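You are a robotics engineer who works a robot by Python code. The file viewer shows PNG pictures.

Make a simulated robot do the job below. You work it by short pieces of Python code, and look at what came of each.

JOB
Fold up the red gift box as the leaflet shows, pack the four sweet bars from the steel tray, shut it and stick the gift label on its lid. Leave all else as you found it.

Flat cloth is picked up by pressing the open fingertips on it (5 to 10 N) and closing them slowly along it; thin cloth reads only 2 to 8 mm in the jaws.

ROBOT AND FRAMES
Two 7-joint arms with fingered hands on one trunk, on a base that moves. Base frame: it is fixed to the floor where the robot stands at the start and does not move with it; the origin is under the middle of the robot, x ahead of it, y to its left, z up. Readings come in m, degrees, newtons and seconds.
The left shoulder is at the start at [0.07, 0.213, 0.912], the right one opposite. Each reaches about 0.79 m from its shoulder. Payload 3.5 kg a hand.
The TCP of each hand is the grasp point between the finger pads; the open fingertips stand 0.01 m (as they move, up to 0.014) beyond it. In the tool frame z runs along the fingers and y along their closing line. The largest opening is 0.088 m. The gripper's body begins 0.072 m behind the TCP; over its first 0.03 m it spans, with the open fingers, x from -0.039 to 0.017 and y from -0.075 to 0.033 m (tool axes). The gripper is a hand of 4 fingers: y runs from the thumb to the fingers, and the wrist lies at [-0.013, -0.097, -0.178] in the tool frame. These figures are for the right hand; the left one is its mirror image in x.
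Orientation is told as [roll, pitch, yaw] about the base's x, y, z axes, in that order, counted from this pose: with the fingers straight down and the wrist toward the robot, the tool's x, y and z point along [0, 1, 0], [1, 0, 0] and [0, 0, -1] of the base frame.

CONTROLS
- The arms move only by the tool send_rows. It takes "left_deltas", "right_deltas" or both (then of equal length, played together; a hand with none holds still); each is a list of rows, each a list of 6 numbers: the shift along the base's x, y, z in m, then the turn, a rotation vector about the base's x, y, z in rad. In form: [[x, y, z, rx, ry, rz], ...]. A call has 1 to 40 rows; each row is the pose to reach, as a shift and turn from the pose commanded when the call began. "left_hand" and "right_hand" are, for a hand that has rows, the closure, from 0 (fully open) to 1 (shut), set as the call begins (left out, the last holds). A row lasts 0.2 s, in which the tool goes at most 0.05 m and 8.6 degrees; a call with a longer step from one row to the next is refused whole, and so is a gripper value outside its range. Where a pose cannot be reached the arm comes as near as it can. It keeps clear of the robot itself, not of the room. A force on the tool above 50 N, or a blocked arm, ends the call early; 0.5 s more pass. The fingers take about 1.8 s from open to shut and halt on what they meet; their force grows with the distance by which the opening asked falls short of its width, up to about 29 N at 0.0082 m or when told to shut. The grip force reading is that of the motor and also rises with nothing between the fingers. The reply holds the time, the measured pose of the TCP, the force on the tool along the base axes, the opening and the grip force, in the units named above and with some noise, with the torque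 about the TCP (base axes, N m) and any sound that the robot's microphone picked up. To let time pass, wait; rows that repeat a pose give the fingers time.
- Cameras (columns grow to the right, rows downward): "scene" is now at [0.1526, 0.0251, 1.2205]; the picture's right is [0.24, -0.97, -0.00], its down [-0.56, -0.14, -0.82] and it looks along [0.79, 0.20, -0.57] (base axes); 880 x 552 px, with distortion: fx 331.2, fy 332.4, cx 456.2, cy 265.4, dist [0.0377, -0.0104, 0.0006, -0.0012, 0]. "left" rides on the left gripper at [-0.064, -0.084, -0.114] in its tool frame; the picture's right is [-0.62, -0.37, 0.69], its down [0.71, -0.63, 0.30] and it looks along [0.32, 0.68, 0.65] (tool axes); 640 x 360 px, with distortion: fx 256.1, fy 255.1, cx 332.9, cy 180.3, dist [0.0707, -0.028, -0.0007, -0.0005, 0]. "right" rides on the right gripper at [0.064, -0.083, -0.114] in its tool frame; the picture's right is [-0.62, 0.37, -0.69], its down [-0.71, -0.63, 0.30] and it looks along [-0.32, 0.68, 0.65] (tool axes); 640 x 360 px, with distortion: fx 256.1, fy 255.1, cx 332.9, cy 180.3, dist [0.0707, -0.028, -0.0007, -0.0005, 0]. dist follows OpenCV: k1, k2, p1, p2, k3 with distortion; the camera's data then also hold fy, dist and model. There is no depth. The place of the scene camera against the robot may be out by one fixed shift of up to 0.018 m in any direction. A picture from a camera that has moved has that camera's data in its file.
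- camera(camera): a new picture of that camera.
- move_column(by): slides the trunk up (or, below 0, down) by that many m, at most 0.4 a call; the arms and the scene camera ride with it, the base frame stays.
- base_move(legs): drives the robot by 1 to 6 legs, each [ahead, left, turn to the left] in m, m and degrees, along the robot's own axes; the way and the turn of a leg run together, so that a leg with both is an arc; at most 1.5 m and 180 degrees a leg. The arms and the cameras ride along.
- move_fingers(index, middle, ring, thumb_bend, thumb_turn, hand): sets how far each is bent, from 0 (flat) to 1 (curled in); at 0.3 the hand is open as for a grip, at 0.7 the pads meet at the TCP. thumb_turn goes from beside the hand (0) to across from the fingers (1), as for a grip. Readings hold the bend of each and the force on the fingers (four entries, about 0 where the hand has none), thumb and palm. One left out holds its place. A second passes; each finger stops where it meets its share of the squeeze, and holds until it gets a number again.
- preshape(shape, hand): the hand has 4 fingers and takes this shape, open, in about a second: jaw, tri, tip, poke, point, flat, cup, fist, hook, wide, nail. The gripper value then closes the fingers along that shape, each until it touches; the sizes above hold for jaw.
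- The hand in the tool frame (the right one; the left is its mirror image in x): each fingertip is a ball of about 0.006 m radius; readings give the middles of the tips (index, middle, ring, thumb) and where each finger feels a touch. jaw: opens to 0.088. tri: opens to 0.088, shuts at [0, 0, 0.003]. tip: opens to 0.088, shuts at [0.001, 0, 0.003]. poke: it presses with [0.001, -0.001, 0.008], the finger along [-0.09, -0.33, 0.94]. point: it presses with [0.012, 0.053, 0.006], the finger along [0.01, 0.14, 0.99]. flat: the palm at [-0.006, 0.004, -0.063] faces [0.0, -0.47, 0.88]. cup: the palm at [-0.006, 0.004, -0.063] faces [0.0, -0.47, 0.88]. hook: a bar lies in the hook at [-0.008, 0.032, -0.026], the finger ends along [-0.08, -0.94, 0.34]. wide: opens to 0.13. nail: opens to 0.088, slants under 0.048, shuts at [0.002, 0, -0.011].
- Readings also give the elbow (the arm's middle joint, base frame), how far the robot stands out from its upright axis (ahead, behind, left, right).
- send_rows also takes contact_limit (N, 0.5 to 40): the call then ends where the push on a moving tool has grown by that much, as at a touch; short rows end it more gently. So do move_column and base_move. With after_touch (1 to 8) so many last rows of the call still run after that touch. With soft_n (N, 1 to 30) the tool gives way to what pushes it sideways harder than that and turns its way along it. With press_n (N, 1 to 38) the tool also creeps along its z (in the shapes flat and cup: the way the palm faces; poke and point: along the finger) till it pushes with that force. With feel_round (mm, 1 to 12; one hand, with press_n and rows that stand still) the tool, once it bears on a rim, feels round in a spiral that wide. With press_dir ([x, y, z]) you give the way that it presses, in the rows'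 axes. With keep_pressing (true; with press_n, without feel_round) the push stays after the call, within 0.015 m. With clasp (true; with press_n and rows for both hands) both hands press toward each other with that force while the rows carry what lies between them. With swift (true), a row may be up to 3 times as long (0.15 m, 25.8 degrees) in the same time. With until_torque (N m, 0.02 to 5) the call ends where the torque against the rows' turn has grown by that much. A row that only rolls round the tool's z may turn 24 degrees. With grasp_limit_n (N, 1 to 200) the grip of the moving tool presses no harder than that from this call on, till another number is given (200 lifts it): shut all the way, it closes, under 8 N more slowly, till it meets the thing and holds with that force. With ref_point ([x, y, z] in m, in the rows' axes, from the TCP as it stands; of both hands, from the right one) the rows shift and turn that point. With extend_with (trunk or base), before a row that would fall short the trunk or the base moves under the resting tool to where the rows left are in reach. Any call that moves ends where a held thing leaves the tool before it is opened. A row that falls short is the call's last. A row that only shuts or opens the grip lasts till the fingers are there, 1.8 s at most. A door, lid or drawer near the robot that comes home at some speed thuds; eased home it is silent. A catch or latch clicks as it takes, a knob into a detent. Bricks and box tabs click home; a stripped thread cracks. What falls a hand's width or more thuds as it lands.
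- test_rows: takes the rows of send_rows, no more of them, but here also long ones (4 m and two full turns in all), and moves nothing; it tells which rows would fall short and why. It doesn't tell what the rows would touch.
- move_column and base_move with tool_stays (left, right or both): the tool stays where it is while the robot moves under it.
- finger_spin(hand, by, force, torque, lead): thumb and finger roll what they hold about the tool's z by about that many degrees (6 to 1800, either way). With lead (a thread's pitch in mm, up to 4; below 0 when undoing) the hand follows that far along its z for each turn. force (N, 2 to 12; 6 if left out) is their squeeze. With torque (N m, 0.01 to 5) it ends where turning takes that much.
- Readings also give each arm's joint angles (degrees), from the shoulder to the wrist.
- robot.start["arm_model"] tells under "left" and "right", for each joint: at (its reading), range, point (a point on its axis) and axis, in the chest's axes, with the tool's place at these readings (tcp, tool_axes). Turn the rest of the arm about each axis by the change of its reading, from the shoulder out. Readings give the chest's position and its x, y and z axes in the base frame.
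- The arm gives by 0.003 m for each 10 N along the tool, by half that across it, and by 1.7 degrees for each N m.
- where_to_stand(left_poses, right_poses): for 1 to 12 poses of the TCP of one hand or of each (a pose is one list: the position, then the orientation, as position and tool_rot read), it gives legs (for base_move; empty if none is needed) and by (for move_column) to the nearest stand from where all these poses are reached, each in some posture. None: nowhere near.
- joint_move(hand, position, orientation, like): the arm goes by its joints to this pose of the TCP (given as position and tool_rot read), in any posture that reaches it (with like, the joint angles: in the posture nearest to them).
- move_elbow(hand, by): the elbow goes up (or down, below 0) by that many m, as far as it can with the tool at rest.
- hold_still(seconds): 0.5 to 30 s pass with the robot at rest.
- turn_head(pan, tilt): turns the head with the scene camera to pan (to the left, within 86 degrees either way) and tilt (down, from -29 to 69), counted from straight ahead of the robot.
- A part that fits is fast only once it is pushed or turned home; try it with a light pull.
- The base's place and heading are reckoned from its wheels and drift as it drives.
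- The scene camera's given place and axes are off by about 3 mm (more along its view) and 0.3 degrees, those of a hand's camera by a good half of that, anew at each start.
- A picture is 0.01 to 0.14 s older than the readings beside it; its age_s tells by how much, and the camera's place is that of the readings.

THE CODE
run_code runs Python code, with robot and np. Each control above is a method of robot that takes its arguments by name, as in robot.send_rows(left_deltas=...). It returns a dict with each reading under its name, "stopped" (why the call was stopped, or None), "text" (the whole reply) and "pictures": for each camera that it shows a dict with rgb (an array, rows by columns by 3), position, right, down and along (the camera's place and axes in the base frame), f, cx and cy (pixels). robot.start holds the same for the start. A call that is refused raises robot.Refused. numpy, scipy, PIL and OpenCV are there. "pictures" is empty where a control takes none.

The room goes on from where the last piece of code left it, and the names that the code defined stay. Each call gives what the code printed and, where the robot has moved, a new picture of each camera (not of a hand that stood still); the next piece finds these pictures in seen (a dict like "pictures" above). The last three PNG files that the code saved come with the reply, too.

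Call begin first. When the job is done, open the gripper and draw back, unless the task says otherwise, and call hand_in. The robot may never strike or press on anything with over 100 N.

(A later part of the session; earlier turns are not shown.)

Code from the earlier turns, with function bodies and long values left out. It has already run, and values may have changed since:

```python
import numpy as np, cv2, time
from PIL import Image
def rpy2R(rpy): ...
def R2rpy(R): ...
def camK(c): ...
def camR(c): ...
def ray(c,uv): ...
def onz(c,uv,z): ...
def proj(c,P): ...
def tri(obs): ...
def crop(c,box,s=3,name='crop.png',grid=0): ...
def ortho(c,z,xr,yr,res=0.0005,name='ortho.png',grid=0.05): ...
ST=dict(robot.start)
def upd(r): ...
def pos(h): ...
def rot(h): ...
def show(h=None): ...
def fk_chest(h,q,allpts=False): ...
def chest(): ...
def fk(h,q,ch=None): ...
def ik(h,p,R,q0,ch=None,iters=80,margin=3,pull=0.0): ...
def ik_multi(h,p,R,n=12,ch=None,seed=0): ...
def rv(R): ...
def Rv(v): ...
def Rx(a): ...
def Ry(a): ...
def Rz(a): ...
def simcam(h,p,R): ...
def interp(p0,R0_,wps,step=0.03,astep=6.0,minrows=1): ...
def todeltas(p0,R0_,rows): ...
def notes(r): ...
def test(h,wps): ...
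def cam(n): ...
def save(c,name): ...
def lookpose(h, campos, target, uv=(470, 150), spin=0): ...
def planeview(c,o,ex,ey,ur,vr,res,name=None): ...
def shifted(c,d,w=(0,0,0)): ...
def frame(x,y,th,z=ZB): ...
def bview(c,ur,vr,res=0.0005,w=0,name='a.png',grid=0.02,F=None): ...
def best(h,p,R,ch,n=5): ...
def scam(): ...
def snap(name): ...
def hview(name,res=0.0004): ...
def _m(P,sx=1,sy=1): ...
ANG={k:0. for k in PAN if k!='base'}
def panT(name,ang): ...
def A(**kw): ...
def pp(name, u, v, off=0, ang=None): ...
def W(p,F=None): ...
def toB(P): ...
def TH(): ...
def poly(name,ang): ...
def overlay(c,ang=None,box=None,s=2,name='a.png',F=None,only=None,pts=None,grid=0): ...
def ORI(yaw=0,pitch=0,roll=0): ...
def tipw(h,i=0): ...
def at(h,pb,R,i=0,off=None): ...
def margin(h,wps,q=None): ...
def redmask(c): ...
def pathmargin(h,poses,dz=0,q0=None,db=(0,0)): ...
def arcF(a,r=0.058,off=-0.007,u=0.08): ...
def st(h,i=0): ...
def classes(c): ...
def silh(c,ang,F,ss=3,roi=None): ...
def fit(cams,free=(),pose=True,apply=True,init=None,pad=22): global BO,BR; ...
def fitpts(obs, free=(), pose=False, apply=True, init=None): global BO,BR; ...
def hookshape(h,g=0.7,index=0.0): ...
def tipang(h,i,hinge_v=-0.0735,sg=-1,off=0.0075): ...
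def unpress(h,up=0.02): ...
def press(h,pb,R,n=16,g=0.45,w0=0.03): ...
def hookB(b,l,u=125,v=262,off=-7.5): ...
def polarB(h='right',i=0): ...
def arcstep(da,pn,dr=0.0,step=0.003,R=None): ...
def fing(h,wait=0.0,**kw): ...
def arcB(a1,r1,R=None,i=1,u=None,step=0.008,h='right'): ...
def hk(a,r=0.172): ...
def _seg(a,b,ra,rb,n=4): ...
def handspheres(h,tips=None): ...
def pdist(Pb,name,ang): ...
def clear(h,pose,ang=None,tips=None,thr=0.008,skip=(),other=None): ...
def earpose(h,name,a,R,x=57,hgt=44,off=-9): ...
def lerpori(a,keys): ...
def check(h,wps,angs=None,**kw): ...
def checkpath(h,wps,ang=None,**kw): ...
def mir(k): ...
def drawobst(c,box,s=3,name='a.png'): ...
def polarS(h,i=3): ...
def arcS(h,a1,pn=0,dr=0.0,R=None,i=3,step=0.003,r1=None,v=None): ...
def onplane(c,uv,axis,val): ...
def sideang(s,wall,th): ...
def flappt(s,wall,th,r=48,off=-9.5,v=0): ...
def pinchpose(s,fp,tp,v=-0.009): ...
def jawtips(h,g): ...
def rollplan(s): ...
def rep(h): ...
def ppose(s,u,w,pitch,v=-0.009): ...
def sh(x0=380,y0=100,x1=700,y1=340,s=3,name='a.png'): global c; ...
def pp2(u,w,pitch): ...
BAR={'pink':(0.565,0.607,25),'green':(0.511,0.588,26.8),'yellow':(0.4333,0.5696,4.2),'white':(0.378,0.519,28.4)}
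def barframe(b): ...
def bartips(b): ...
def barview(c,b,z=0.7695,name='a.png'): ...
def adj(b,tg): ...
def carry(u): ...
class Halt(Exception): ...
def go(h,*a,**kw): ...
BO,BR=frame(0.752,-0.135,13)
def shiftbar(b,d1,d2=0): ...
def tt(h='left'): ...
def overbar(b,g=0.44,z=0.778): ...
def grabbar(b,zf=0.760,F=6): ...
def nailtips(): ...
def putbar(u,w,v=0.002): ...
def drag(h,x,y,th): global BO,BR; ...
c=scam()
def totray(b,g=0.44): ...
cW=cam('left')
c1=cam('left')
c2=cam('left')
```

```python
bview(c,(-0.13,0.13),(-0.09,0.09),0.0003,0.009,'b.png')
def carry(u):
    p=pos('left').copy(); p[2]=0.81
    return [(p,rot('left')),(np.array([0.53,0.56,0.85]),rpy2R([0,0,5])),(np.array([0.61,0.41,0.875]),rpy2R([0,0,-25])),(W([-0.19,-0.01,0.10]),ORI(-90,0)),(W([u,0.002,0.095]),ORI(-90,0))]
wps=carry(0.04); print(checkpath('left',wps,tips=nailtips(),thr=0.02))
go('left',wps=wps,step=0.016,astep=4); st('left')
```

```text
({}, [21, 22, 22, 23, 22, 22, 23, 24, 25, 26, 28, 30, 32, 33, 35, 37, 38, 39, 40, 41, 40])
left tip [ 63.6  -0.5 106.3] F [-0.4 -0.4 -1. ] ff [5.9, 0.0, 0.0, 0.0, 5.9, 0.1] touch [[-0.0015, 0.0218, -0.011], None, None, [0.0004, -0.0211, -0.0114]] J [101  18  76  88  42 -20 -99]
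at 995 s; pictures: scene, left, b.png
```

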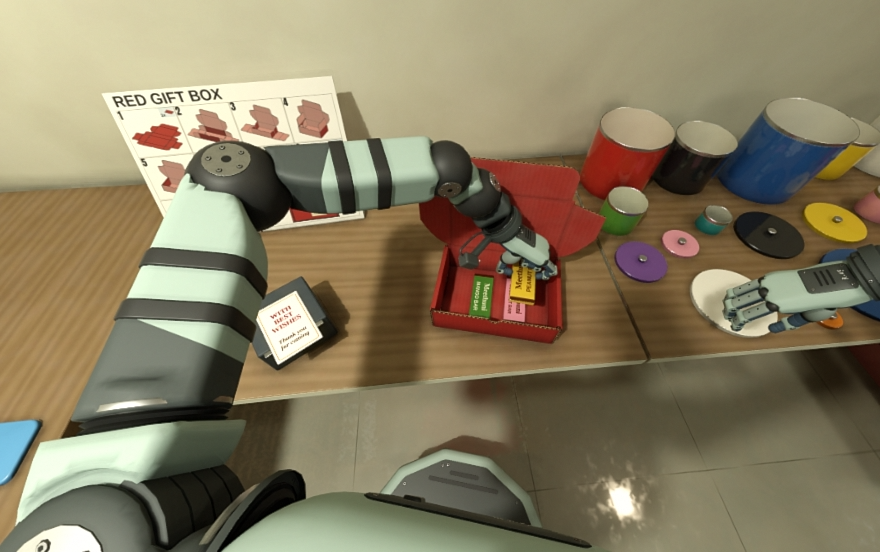

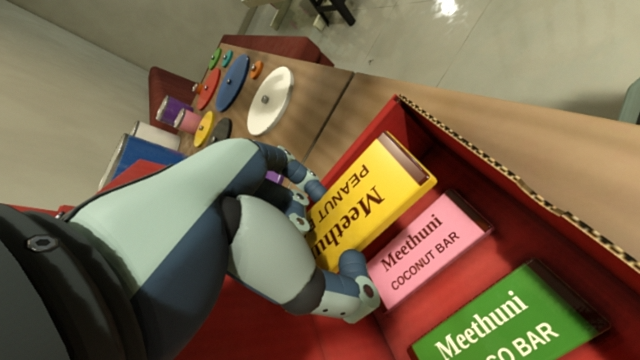

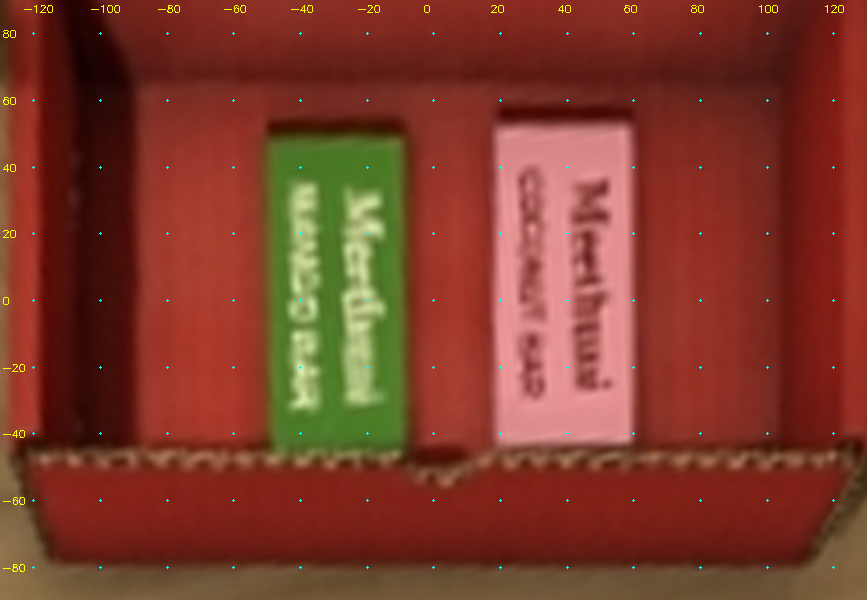

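```python
putbar(0.040,0.004,0.004); sh(380,110,640,360,4)
```

```text
left ["stopped in row 6 (left hand): the force on the tool changed by as much as was asked; the commanded pose now lies on the row's line, as far along as the tool got"]
left tip [64.6  3.7 15. ] F [-0.1 -0.4  0.2] ff [6.3, 0.0, 0.1, 0.0, 6.4, 0.0] touch [[-0.0007, 0.0212, -0.0117], None, None, [-0.0016, -0.0211, -0.0112]] J [  91   15   70   82   35  -16 -105]
[0.0403 0.0044 0.0043]
left tip [71.3  4.8 14.3] F [ 0.5 -0.8  0. ] ff [0.0, 0.0, 0.1, 0.0, 0.1, 0.1] touch None J [  91   15   70   82   35  -16 -105]
at 1005 s; pictures: scene, left, a.png
```

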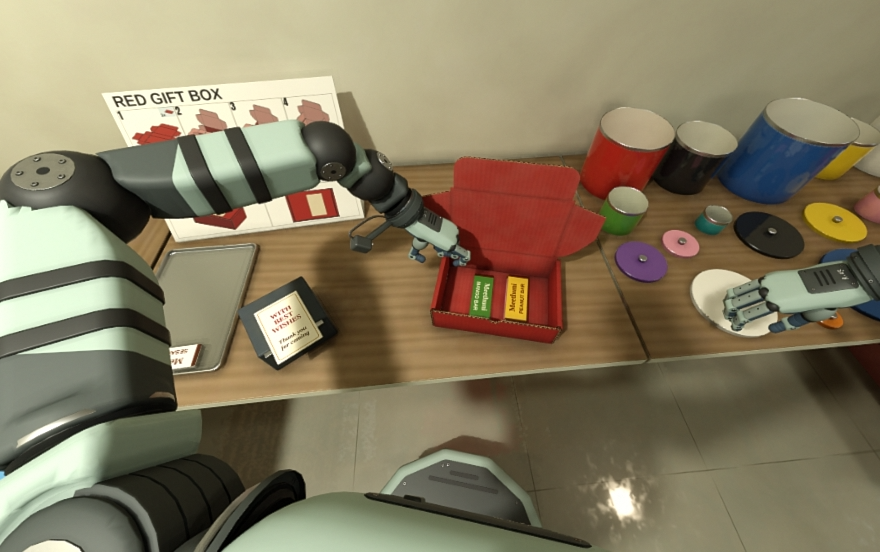

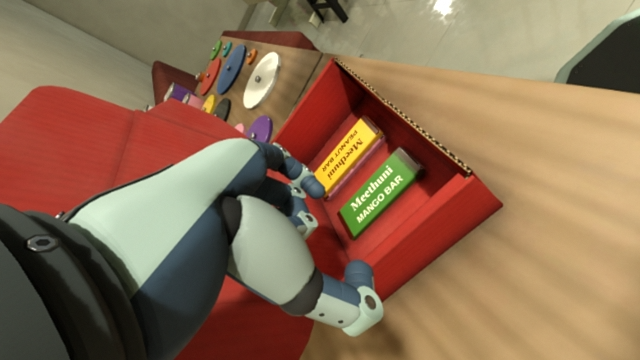

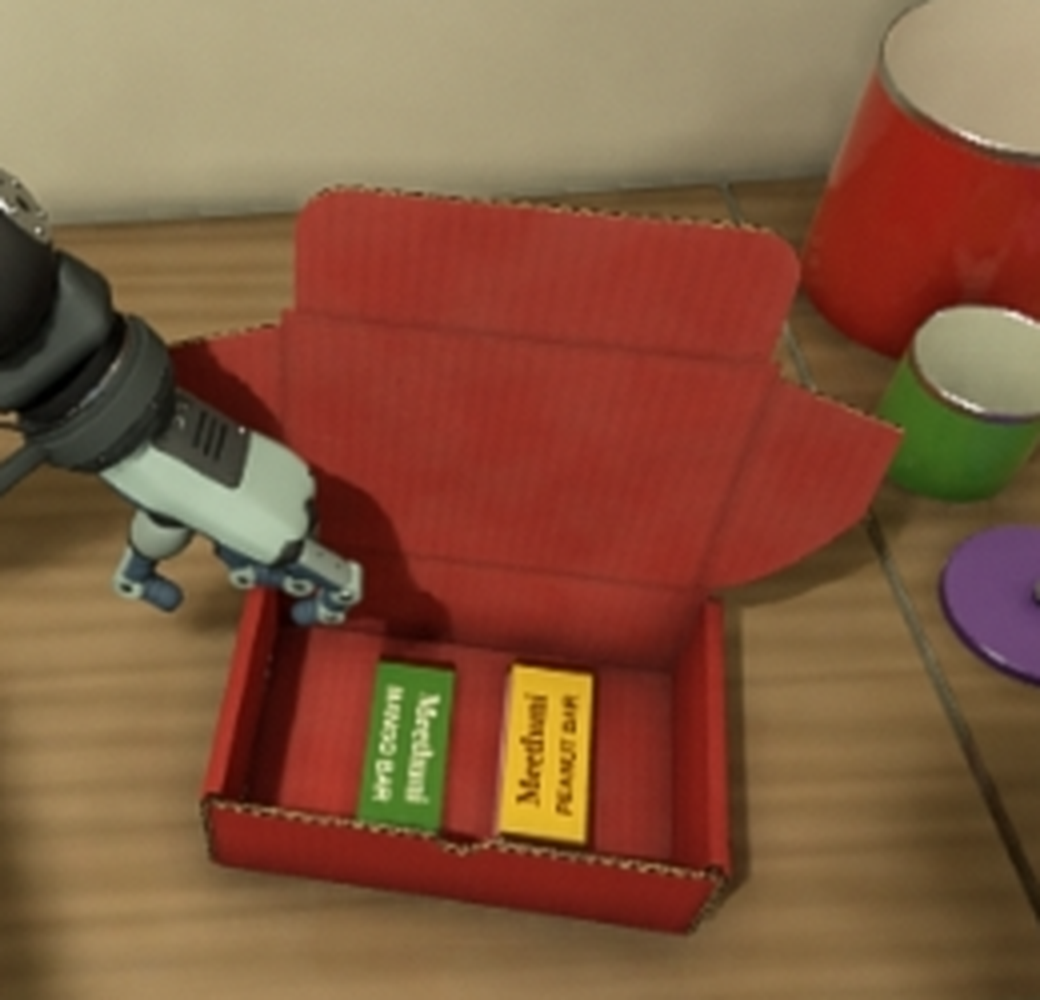

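```python
go('left',wps=[(W([-0.19,-0.03,0.135]),ORI(-90,0)),(np.array([0.59,0.36,0.90]),rpy2R([0,0,-25])),(np.array([0.50,0.54,0.87]),rpy2R([0,0,10])),(np.array([0.36,0.575,0.82]),rpy2R([0,0,15]))],step=0.025,astep=6)
print(ST['left_joint angles'])
c1=cam('left'); barview(c1,'white',0.7715,'a.png'); barview(cW,'white',0.7715,'b.png')
```

```text
[115.7, 123.8, 81.0, 89.6, 70.0, -4.4, -120.6]
at 1012 s; pictures: scene, left, a.png, b.png
```

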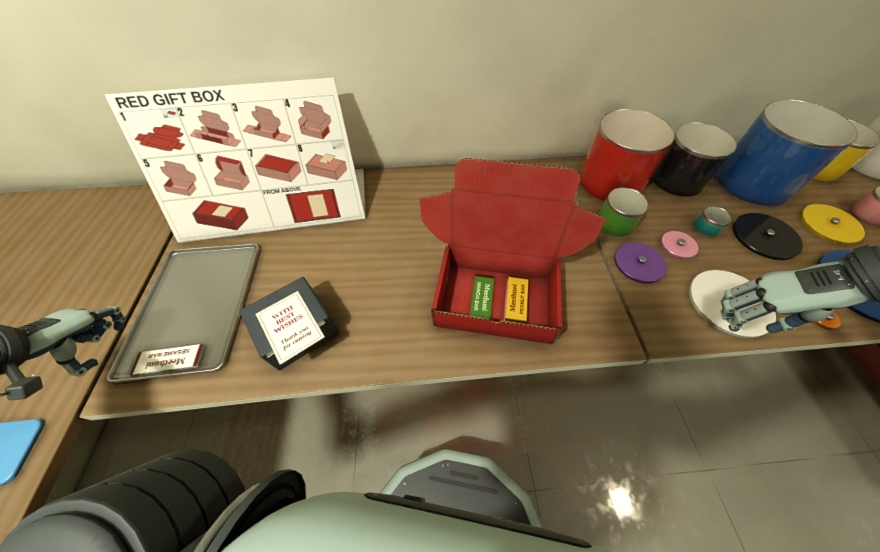

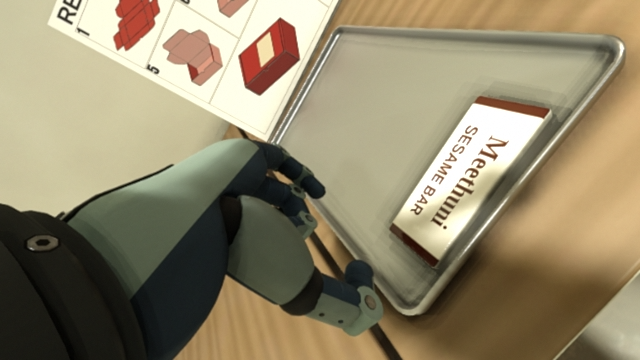

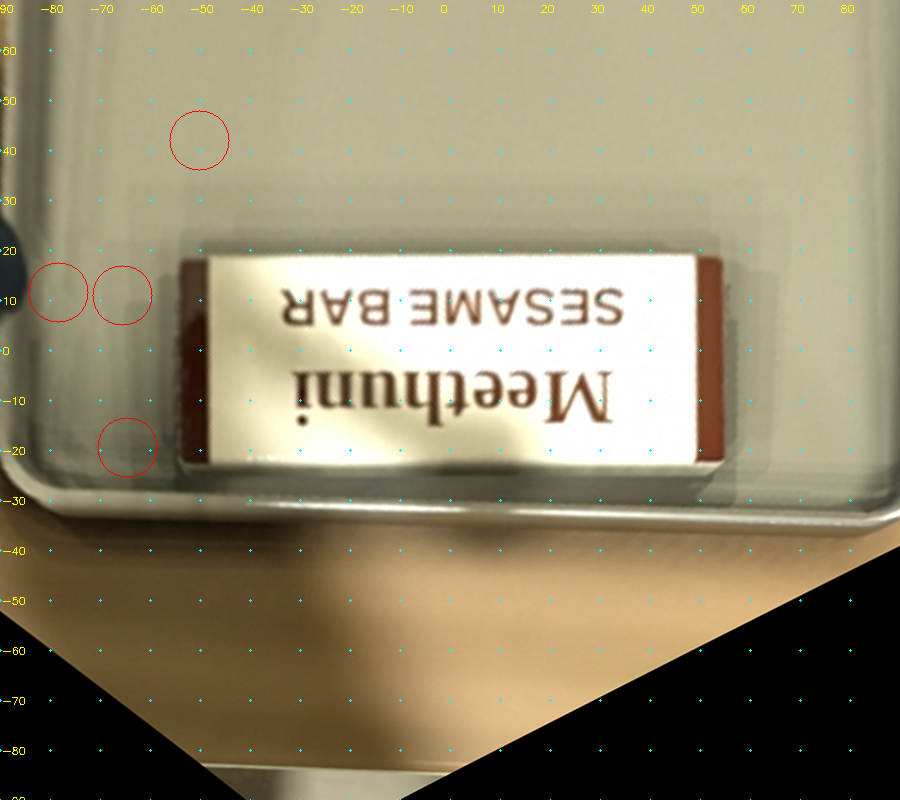

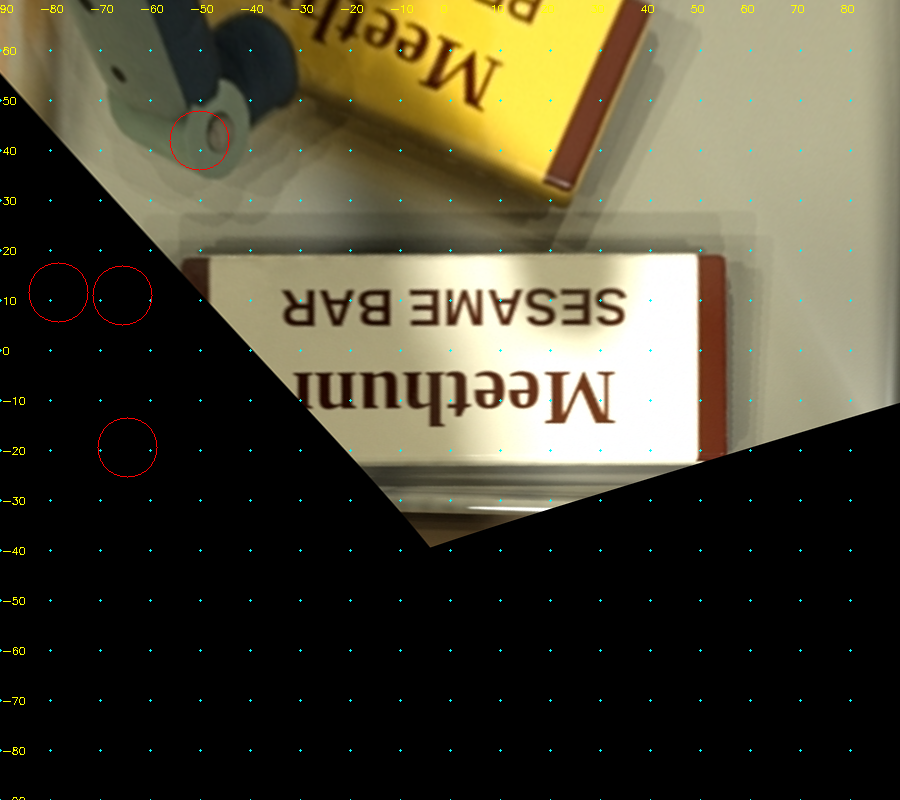

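```python
shiftbar('white',-0.0015,-0.0005)
o,e1,e2=barframe('white'); R=rpy2R([0,0,28.4])
upd(robot.preshape(shape='poke',hand='left'))
go('left',o-e1*0.025+[0,0,0.05],R,hold=5); bartips('white'); print(ST['left_joint angles'])
d=(o-e1*0.0252-tipw('left',0))*[1,1,0]
p=pos('left')+d; p[2]=0.790; go('left',p,R,step=0.008); bartips('white')
d=(o-e1*0.0252-tipw('left',0))*[1,1,0]; p=pos('left')+d; p[2]=0.772
go('left',p,R,step=0.001,contact_limit=1.5,hold=2); bartips('white')
c1=cam('left'); Image.fromarray(c1['rgb'][100:360,250:520]).resize((1080,1040),Image.LANCZOS).save('a.png')
```

```text
tips(across,along,up) mm [[-24.9, -0.8, 48.3], [-28.0, 7.8, 90.6], [-32.4, 22.0, 97.5], [-26.4, -4.3, 84.2]] w 0.0002 ff [0.0, 0.0, 0.0, 0.0, 0.0, 0.1] F [0.0, -0.5, -0.2]
[115.0, 136.8, 80.9, 116.8, 67.8, 10.5, -96.7]
tips(across,along,up) mm [[-24.8, -1.8, 26.9], [-27.9, 7.3, 69.1], [-32.3, 21.5, 75.8], [-26.2, -5.0, 62.8]] w 0.0002 ff [0.0, 0.0, 0.0, 0.0, 0.1, 0.0] F [-0.3, 0.1, 0.2]
left ["stopped in row 14 (left hand): the force on the tool changed by as much as was asked; the commanded pose now lies on the row's line, as far along as the tool got"]
tips(across,along,up) mm [[-27.6, -1.4, 13.4], [-30.3, 8.4, 57.3], [-34.6, 22.6, 64.1], [-28.7, -3.8, 50.9]] w 0.0002 ff [1.1, 0.0, 0.1, 0.1, 0.0, 0.0] F [-0.3, -0.4, 1.4]
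at 1020 s; pictures: scene, left, a.png
```

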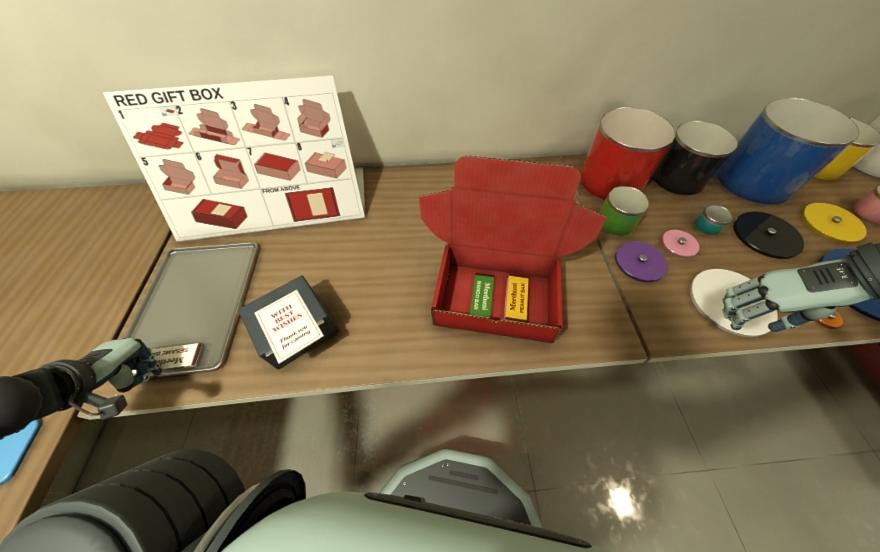

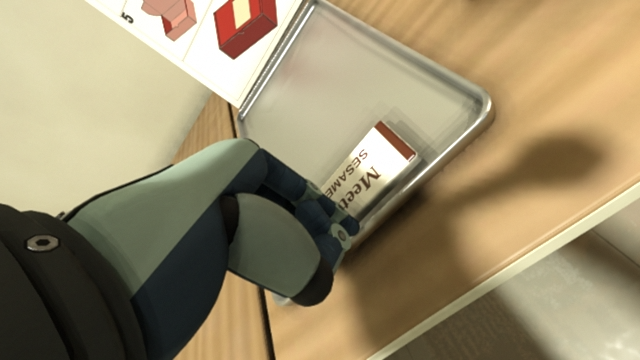

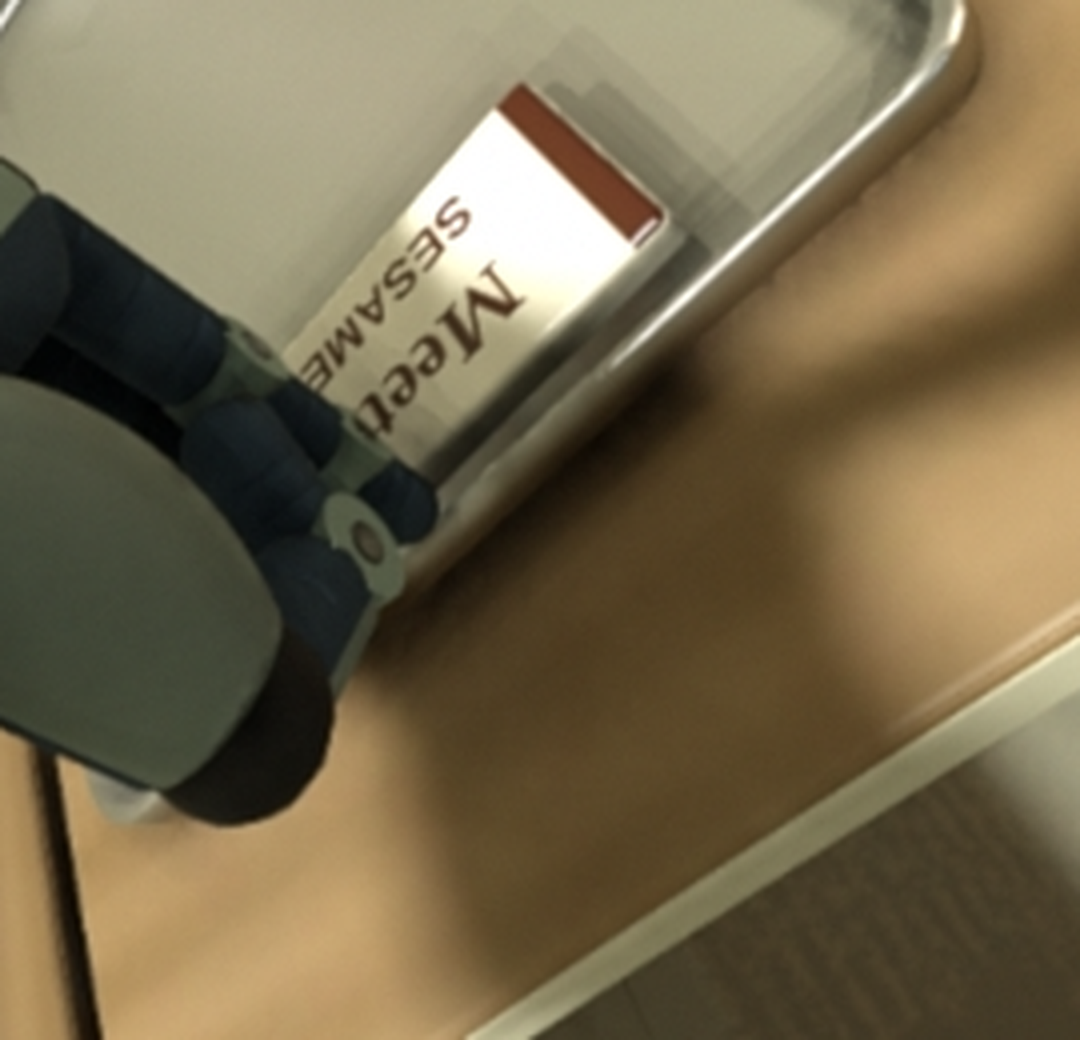

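```python
p=pos('left').copy()
go('left',wps=[(p+e1*0.008,R),(p+e1*0.012+[0,0,-0.002],R),(p+e1*0.055+[0,0,-0.002],R)],step=0.003); bartips('white')
go('left',pos('left')-e1*0.004+[0,0,0.0]); go('left',pos('left')+[0,0,0.04],step=0.01)
upd(robot.preshape(shape='nail',hand='left'))
shiftbar('white',0.054,0)
o,e1,e2=barframe('white'); go('left',o+[0,0,0.05],R,left_hand=0.44,hold=6)
c1=cam('left'); barview(c1,'white',0.7715)
```

```text
tips(across,along,up) mm [[26.4, -1.2, 12.1], [25.6, 9.1, 54.5], [21.3, 23.3, 61.3], [26.0, -2.9, 48.1]] w 0.0002 ff [0.2, 0.1, 0.1, 0.1, 0.0, 0.0] F [-0.4, -0.2, -0.1]
at 1030 s; pictures: scene, left, a.png
```

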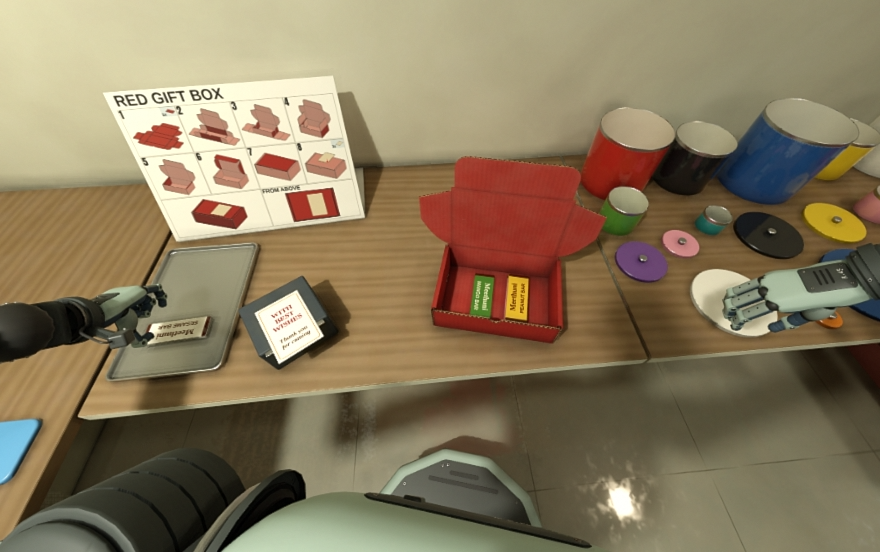

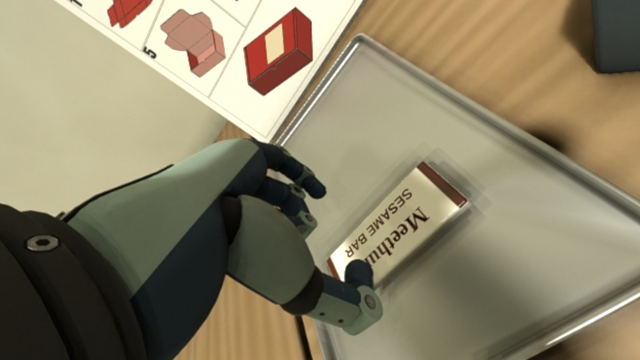

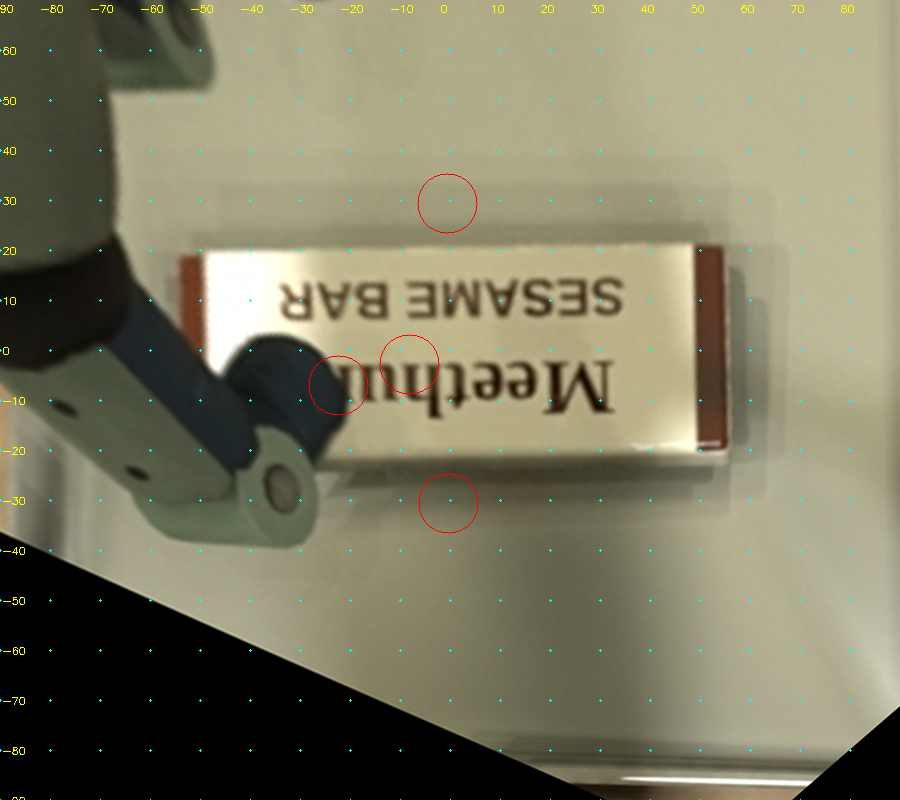

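```python
BAR['white']=(BAR['white'][0],BAR['white'][1],29.4); shiftbar('white',0,-0.0005)
o,e1,e2=barframe('white'); go('left',o+[0,0,0.018],rpy2R([0,0,29.4]),step=0.01)
grabbar('white',zf=0.762)
go('left',pos('left')+[0,0,0.024],step=0.006); bartips('white')
c1=cam('left'); upd(robot.hold_still(seconds=2)); bartips('white'); c2=cam('left')
Image.fromarray(np.hstack([c1['rgb'][100:360,250:520],c2['rgb'][100:360,250:520]])).resize((1620,780),Image.LANCZOS).save('a.png')
```

```text
tips(across,along,up) mm [[30.8, -1.5, 9.1], [-1.3, 6.1, 39.7], [-5.5, 20.3, 46.5], [-29.2, -1.6, 9.2]] w 0.0494 ff [0.0, 0.0, 0.0, 0.1, 0.1, 0.0] F [-1.1, 0.4, 0.8]
tips(across,along,up) mm [[31.1, -1.8, 8.9], [-1.2, 5.7, 39.3], [-5.4, 19.9, 46.1], [-28.9, -2.0, 8.6]] w 0.0494 ff [2.5, 0.0, 0.1, 0.0, 1.0, 0.0] F [-0.5, -0.2, 3.5]
tips(across,along,up) mm [[24.7, -2.2, 8.3], [-2.5, 6.7, 45.7], [-5.8, 19.2, 50.2], [-25.3, -2.7, 9.5]] w 0.0385 ff [8.2, 0.0, 0.0, 0.1, 6.5, 0.0] F [0.2, 1.0, 3.1]
tips(across,along,up) mm [[24.5, -2.3, 28.9], [-2.6, 7.2, 66.4], [-3.8, 19.1, 72.6], [-25.7, -2.5, 30.1]] w 0.0376 ff [4.5, 0.1, 0.1, 0.0, 4.8, 0.0] F [-0.1, -0.2, -0.5]
tips(across,along,up) mm [[24.6, -2.3, 29.0], [-2.6, 7.3, 66.4], [-3.8, 19.2, 72.6], [-25.5, -2.5, 30.0]] w 0.0376 ff [4.5, 0.0, 0.1, 0.0, 4.7, 0.0] F [0.5, -0.1, -0.1]
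at 1041 s; pictures: scene, left, a.png
```

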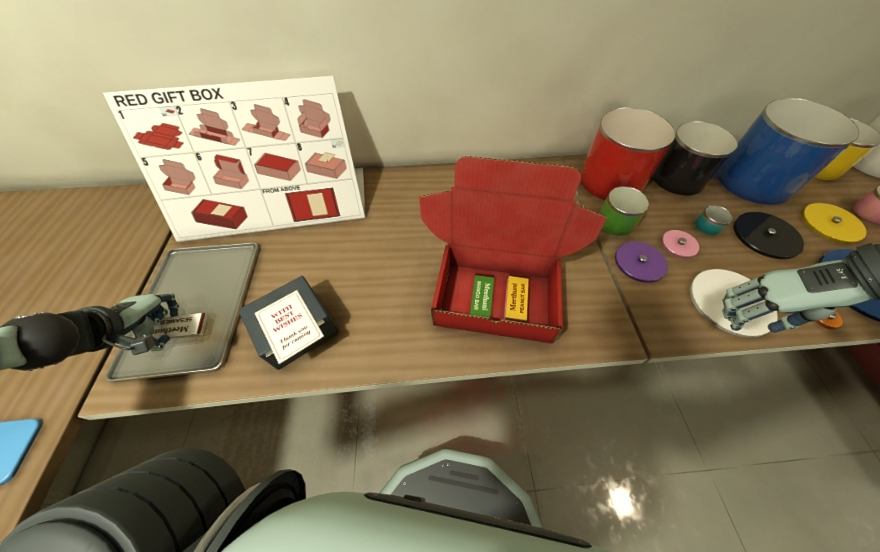

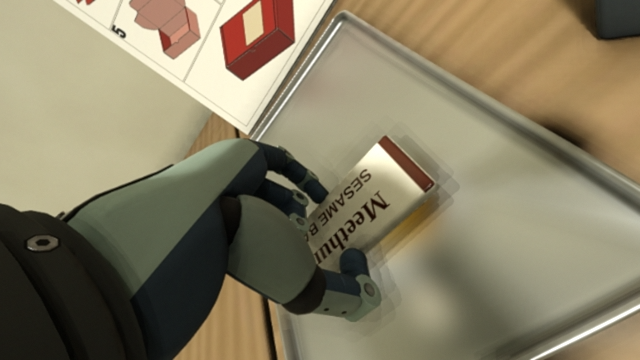

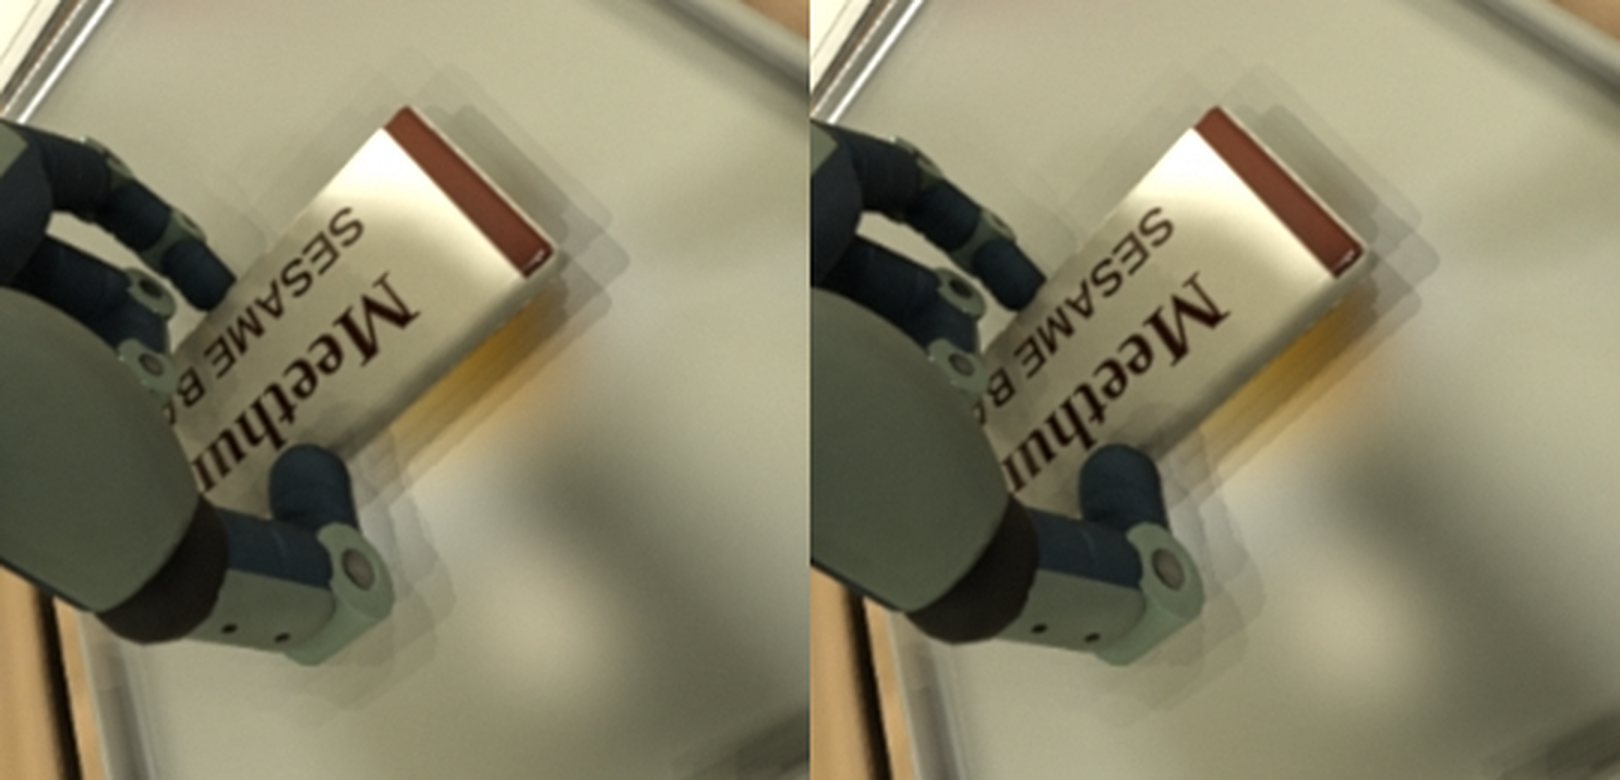

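```python
p0=pos('left').copy(); z=p0[2]+0.003
go('left',wps=[(np.array([0.50,0.575,z]),rpy2R([0,0,0])),(np.array([0.45,0.555,z]),rpy2R([0,0,30])),(np.array([0.52,0.58,z]),rpy2R([0,0,10]))],step=0.014,astep=4); bartips('white')
c2=cam('left')
Image.fromarray(np.hstack([c1['rgb'][100:360,250:520],c2['rgb'][100:360,250:520]])).resize((1620,780),Image.LANCZOS).save('a.png'); st('left')
```

```text
tips(across,along,up) mm [[124.2, -23.2, 33.6], [101.4, -5.4, 71.0], [105.5, 7.6, 76.8], [77.0, -7.1, 33.3]] w 0.0373 ff [4.4, 0.0, 0.1, 0.0, 4.5, 0.0] F [-0.3, -0.1, -0.4]
left tip [-610.7  -38.8   32.1] F [ 0.  -0.3 -0.4] ff [4.4, 0.0, 0.1, 0.0, 4.5, 0.0] touch [[-0.0007, 0.0201, -0.0098], None, None, [0.0015, -0.0211, -0.0047]] J [ 123   97   50   78   46   -9 -106]
at 1046 s; pictures: scene, left, a.png
```

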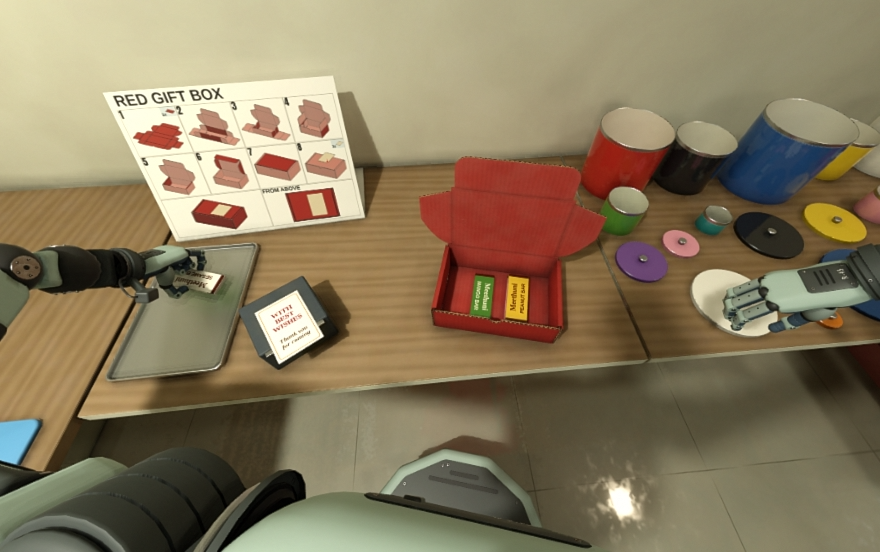

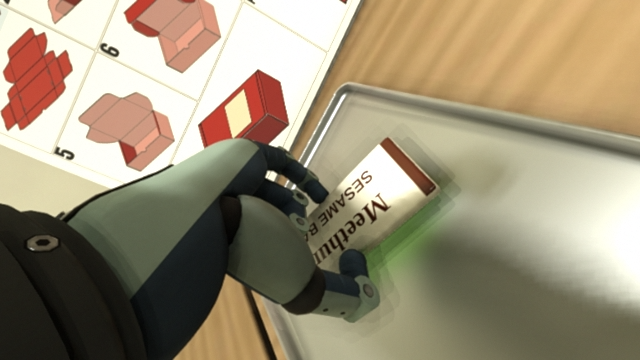

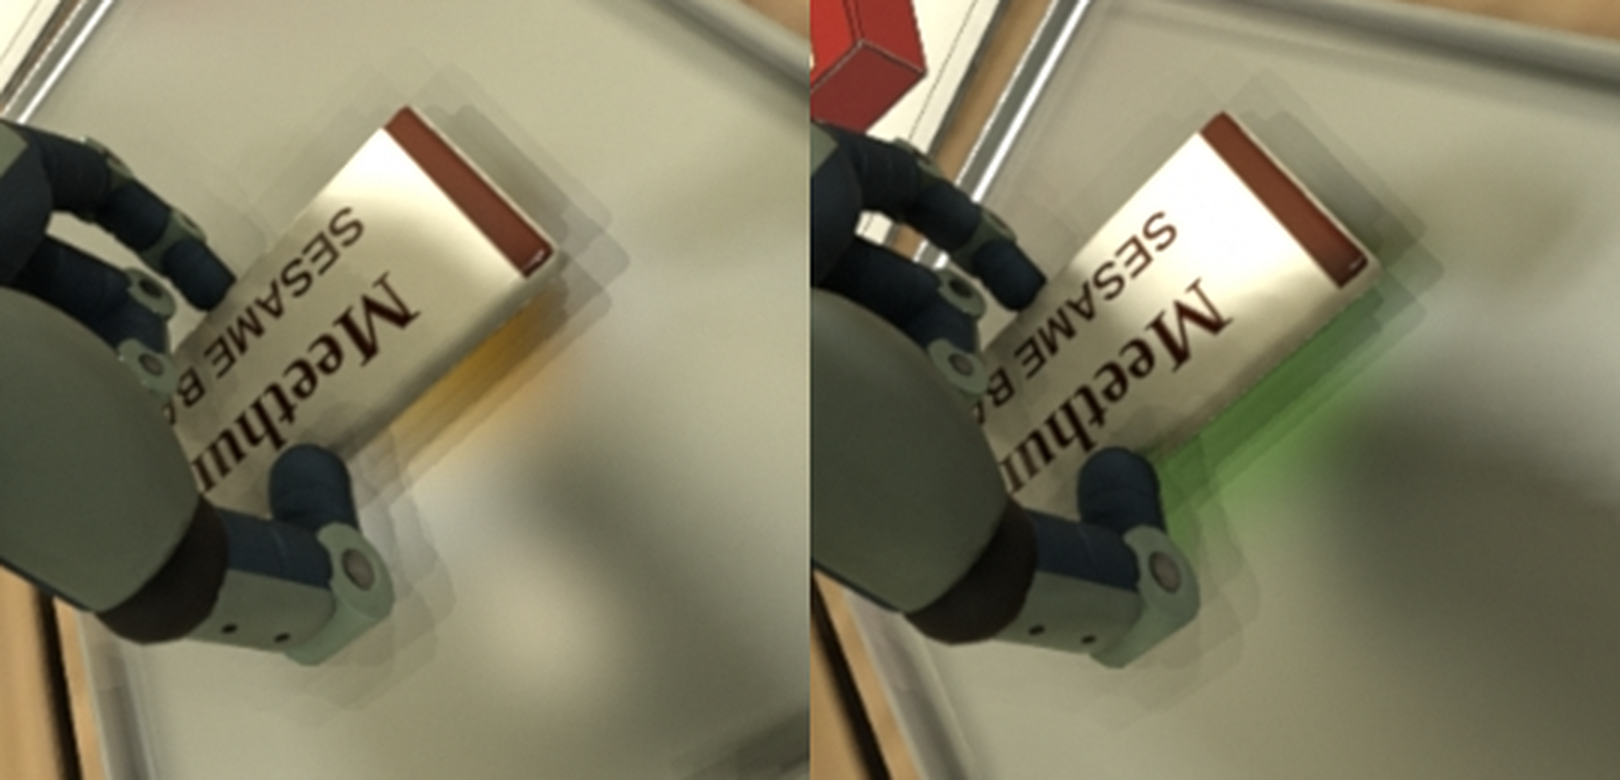

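```python
p=pos('left').copy(); p[2]=0.768; go('left',p,step=0.005); p[2]=0.757
go('left',p,step=0.002,contact_limit=2.5,hold=1); st('left')
go('left',left_hand=0.44,hold=6)
BAR['white']=(pos('left')[0],pos('left')[1],10.0)
go('left',pos('left')+[0,0,0.022],step=0.006)
c1=cam('left'); barview(c1,'white',0.7705); bartips('white')
```

```text
left ["stopped in row 4 (left hand): the force on the tool changed by as much as was asked; the commanded pose now lies on the row's line, as far along as the tool got"]
left tip [-610.8  -38.4   13. ] F [1.1 0.4 0.3] ff [6.1, 0.0, 0.1, 0.1, 6.5, 0.0] touch [[-0.0011, 0.0216, -0.0097], None, None, [0.0019, -0.0209, -0.0047]] J [ 121   96   46   78   40  -10 -105]
tips(across,along,up) mm [[30.5, -0.3, 35.6], [-3.6, 7.9, 66.3], [-4.2, 20.1, 73.0], [-31.3, -0.6, 37.2]] w 0.0494 ff [0.0, 0.0, 0.0, 0.1, 0.1, 0.1] F [-0.2, 0.1, -0.6]
at 1053 s; pictures: scene, left, a.png
```

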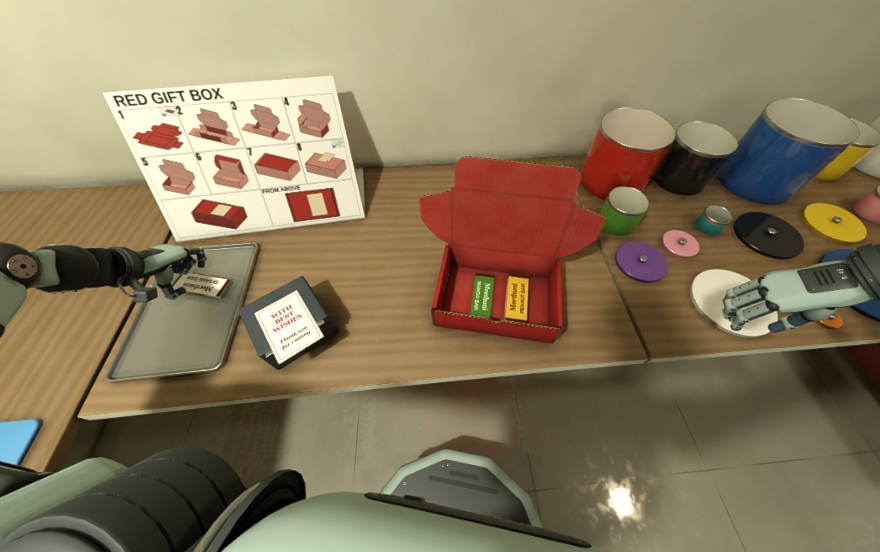

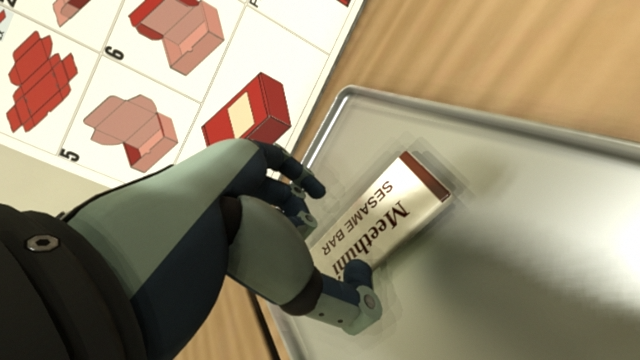

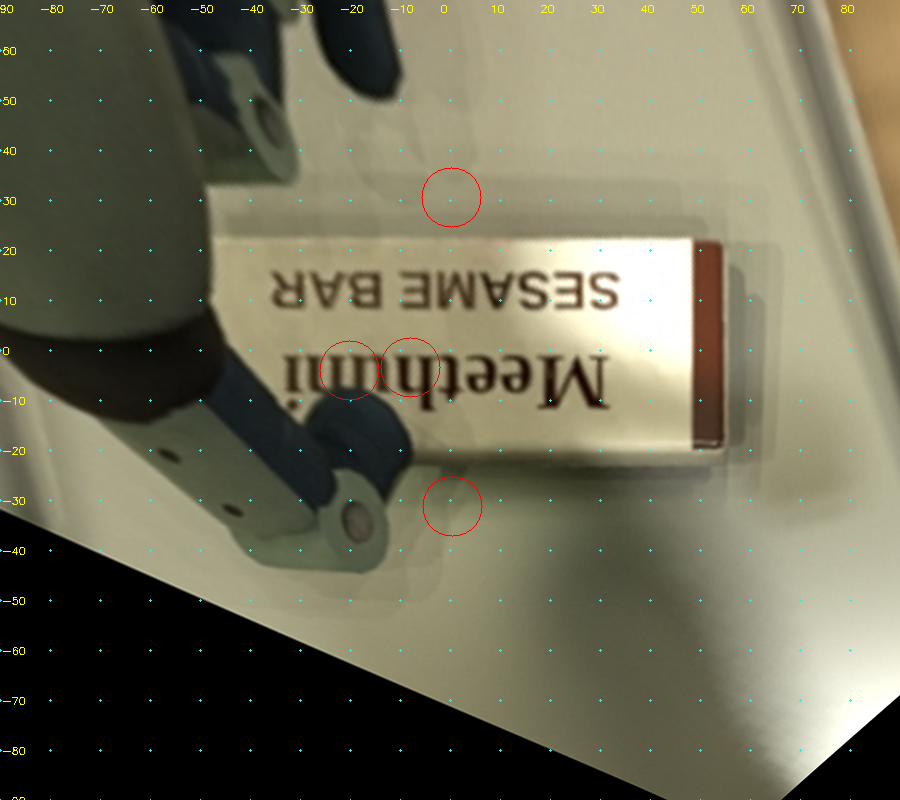

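```python
shiftbar('white',0.0015,0.0)
o,e1,e2=barframe('white'); go('left',o+[0,0,0.016],rpy2R([0,-1.0,10.0]),step=0.01); bartips('white')
grabbar('white',zf=0.762)
go('left',pos('left')+[0,0,0.02],step=0.005); bartips('white'); st('left')
c1=cam('left'); z=pos('left')[2]+0.003
go('left',wps=[(np.array([0.47,0.565,z]),rpy2R([0,0,30])),(np.array([0.52,0.58,z]),rpy2R([0,0,5]))],step=0.014,astep=4); st('left'); print(ST['left_gripper_width'])
c2=cam('left')
Image.fromarray(np.hstack([c1['rgb'][100:360,250:520],c2['rgb'][100:360,250:520]])).resize((1620,780),Image.LANCZOS).save('a.png')
```

```text
tips(across,along,up) mm [[29.3, -0.1, 25.8], [-4.8, 8.7, 56.2], [-5.4, 21.0, 62.8], [-32.4, 0.3, 27.0]] w 0.0494 ff [0.0, 0.0, 0.1, 0.1, 0.0, 0.1] F [0.2, 0.6, 0.6]
tips(across,along,up) mm [[30.7, -0.5, 9.1], [-3.5, 8.3, 39.5], [-4.0, 20.6, 46.1], [-31.0, -0.1, 10.3]] w 0.0494 ff [0.0, 0.1, 0.1, 0.1, 0.8, 0.0] F [-0.7, 0.0, -0.4]
tips(across,along,up) mm [[31.2, -0.4, 9.1], [-3.0, 8.4, 39.6], [-3.5, 20.7, 46.1], [-31.5, 0.3, 10.1]] w 0.0494 ff [0.0, 0.0, 0.0, 0.0, 4.7, 0.0] F [-0.4, -0.1, 4.8]
tips(across,along,up) mm [[23.1, -2.2, 8.2], [-2.9, 7.6, 45.0], [-3.9, 20.6, 52.1], [-26.2, -2.5, 9.0]] w 0.0384 ff [5.9, 0.0, 0.0, 0.0, 8.3, 0.1] F [-0.1, 0.8, 3.6]
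tips(across,along,up) mm [[24.2, -1.1, 27.9], [-1.8, 8.6, 64.7], [-2.8, 21.6, 71.8], [-26.0, -0.8, 27.2]] w 0.0381 ff [5.0, 0.1, 0.1, 0.0, 5.0, 0.0] F [0.6, 0.4, -0.6]
left tip [-610.8  -37.    26.4] F [-0.3  0.7 -0.6] ff [5.0, 0.1, 0.1, 0.0, 5.0, 0.0] touch [[-0.0008, 0.0214, -0.0114], None, None, [-0.0005, -0.0212, -0.0114]] J [ 122   97   48   78   43  -10 -106]
left tip [-607.   -39.6   28.7] F [ 0.9  0.3 -0.4] ff [5.1, 0.1, 0.0, 0.1, 5.1, 0.0] touch [[-0.0013, 0.0211, -0.0107], None, None, [-0.0014, -0.0208, -0.011]] J [ 121   96   49   75   45  -15 -110]
0.0381
at 1066 s; pictures: scene, left, a.png
```

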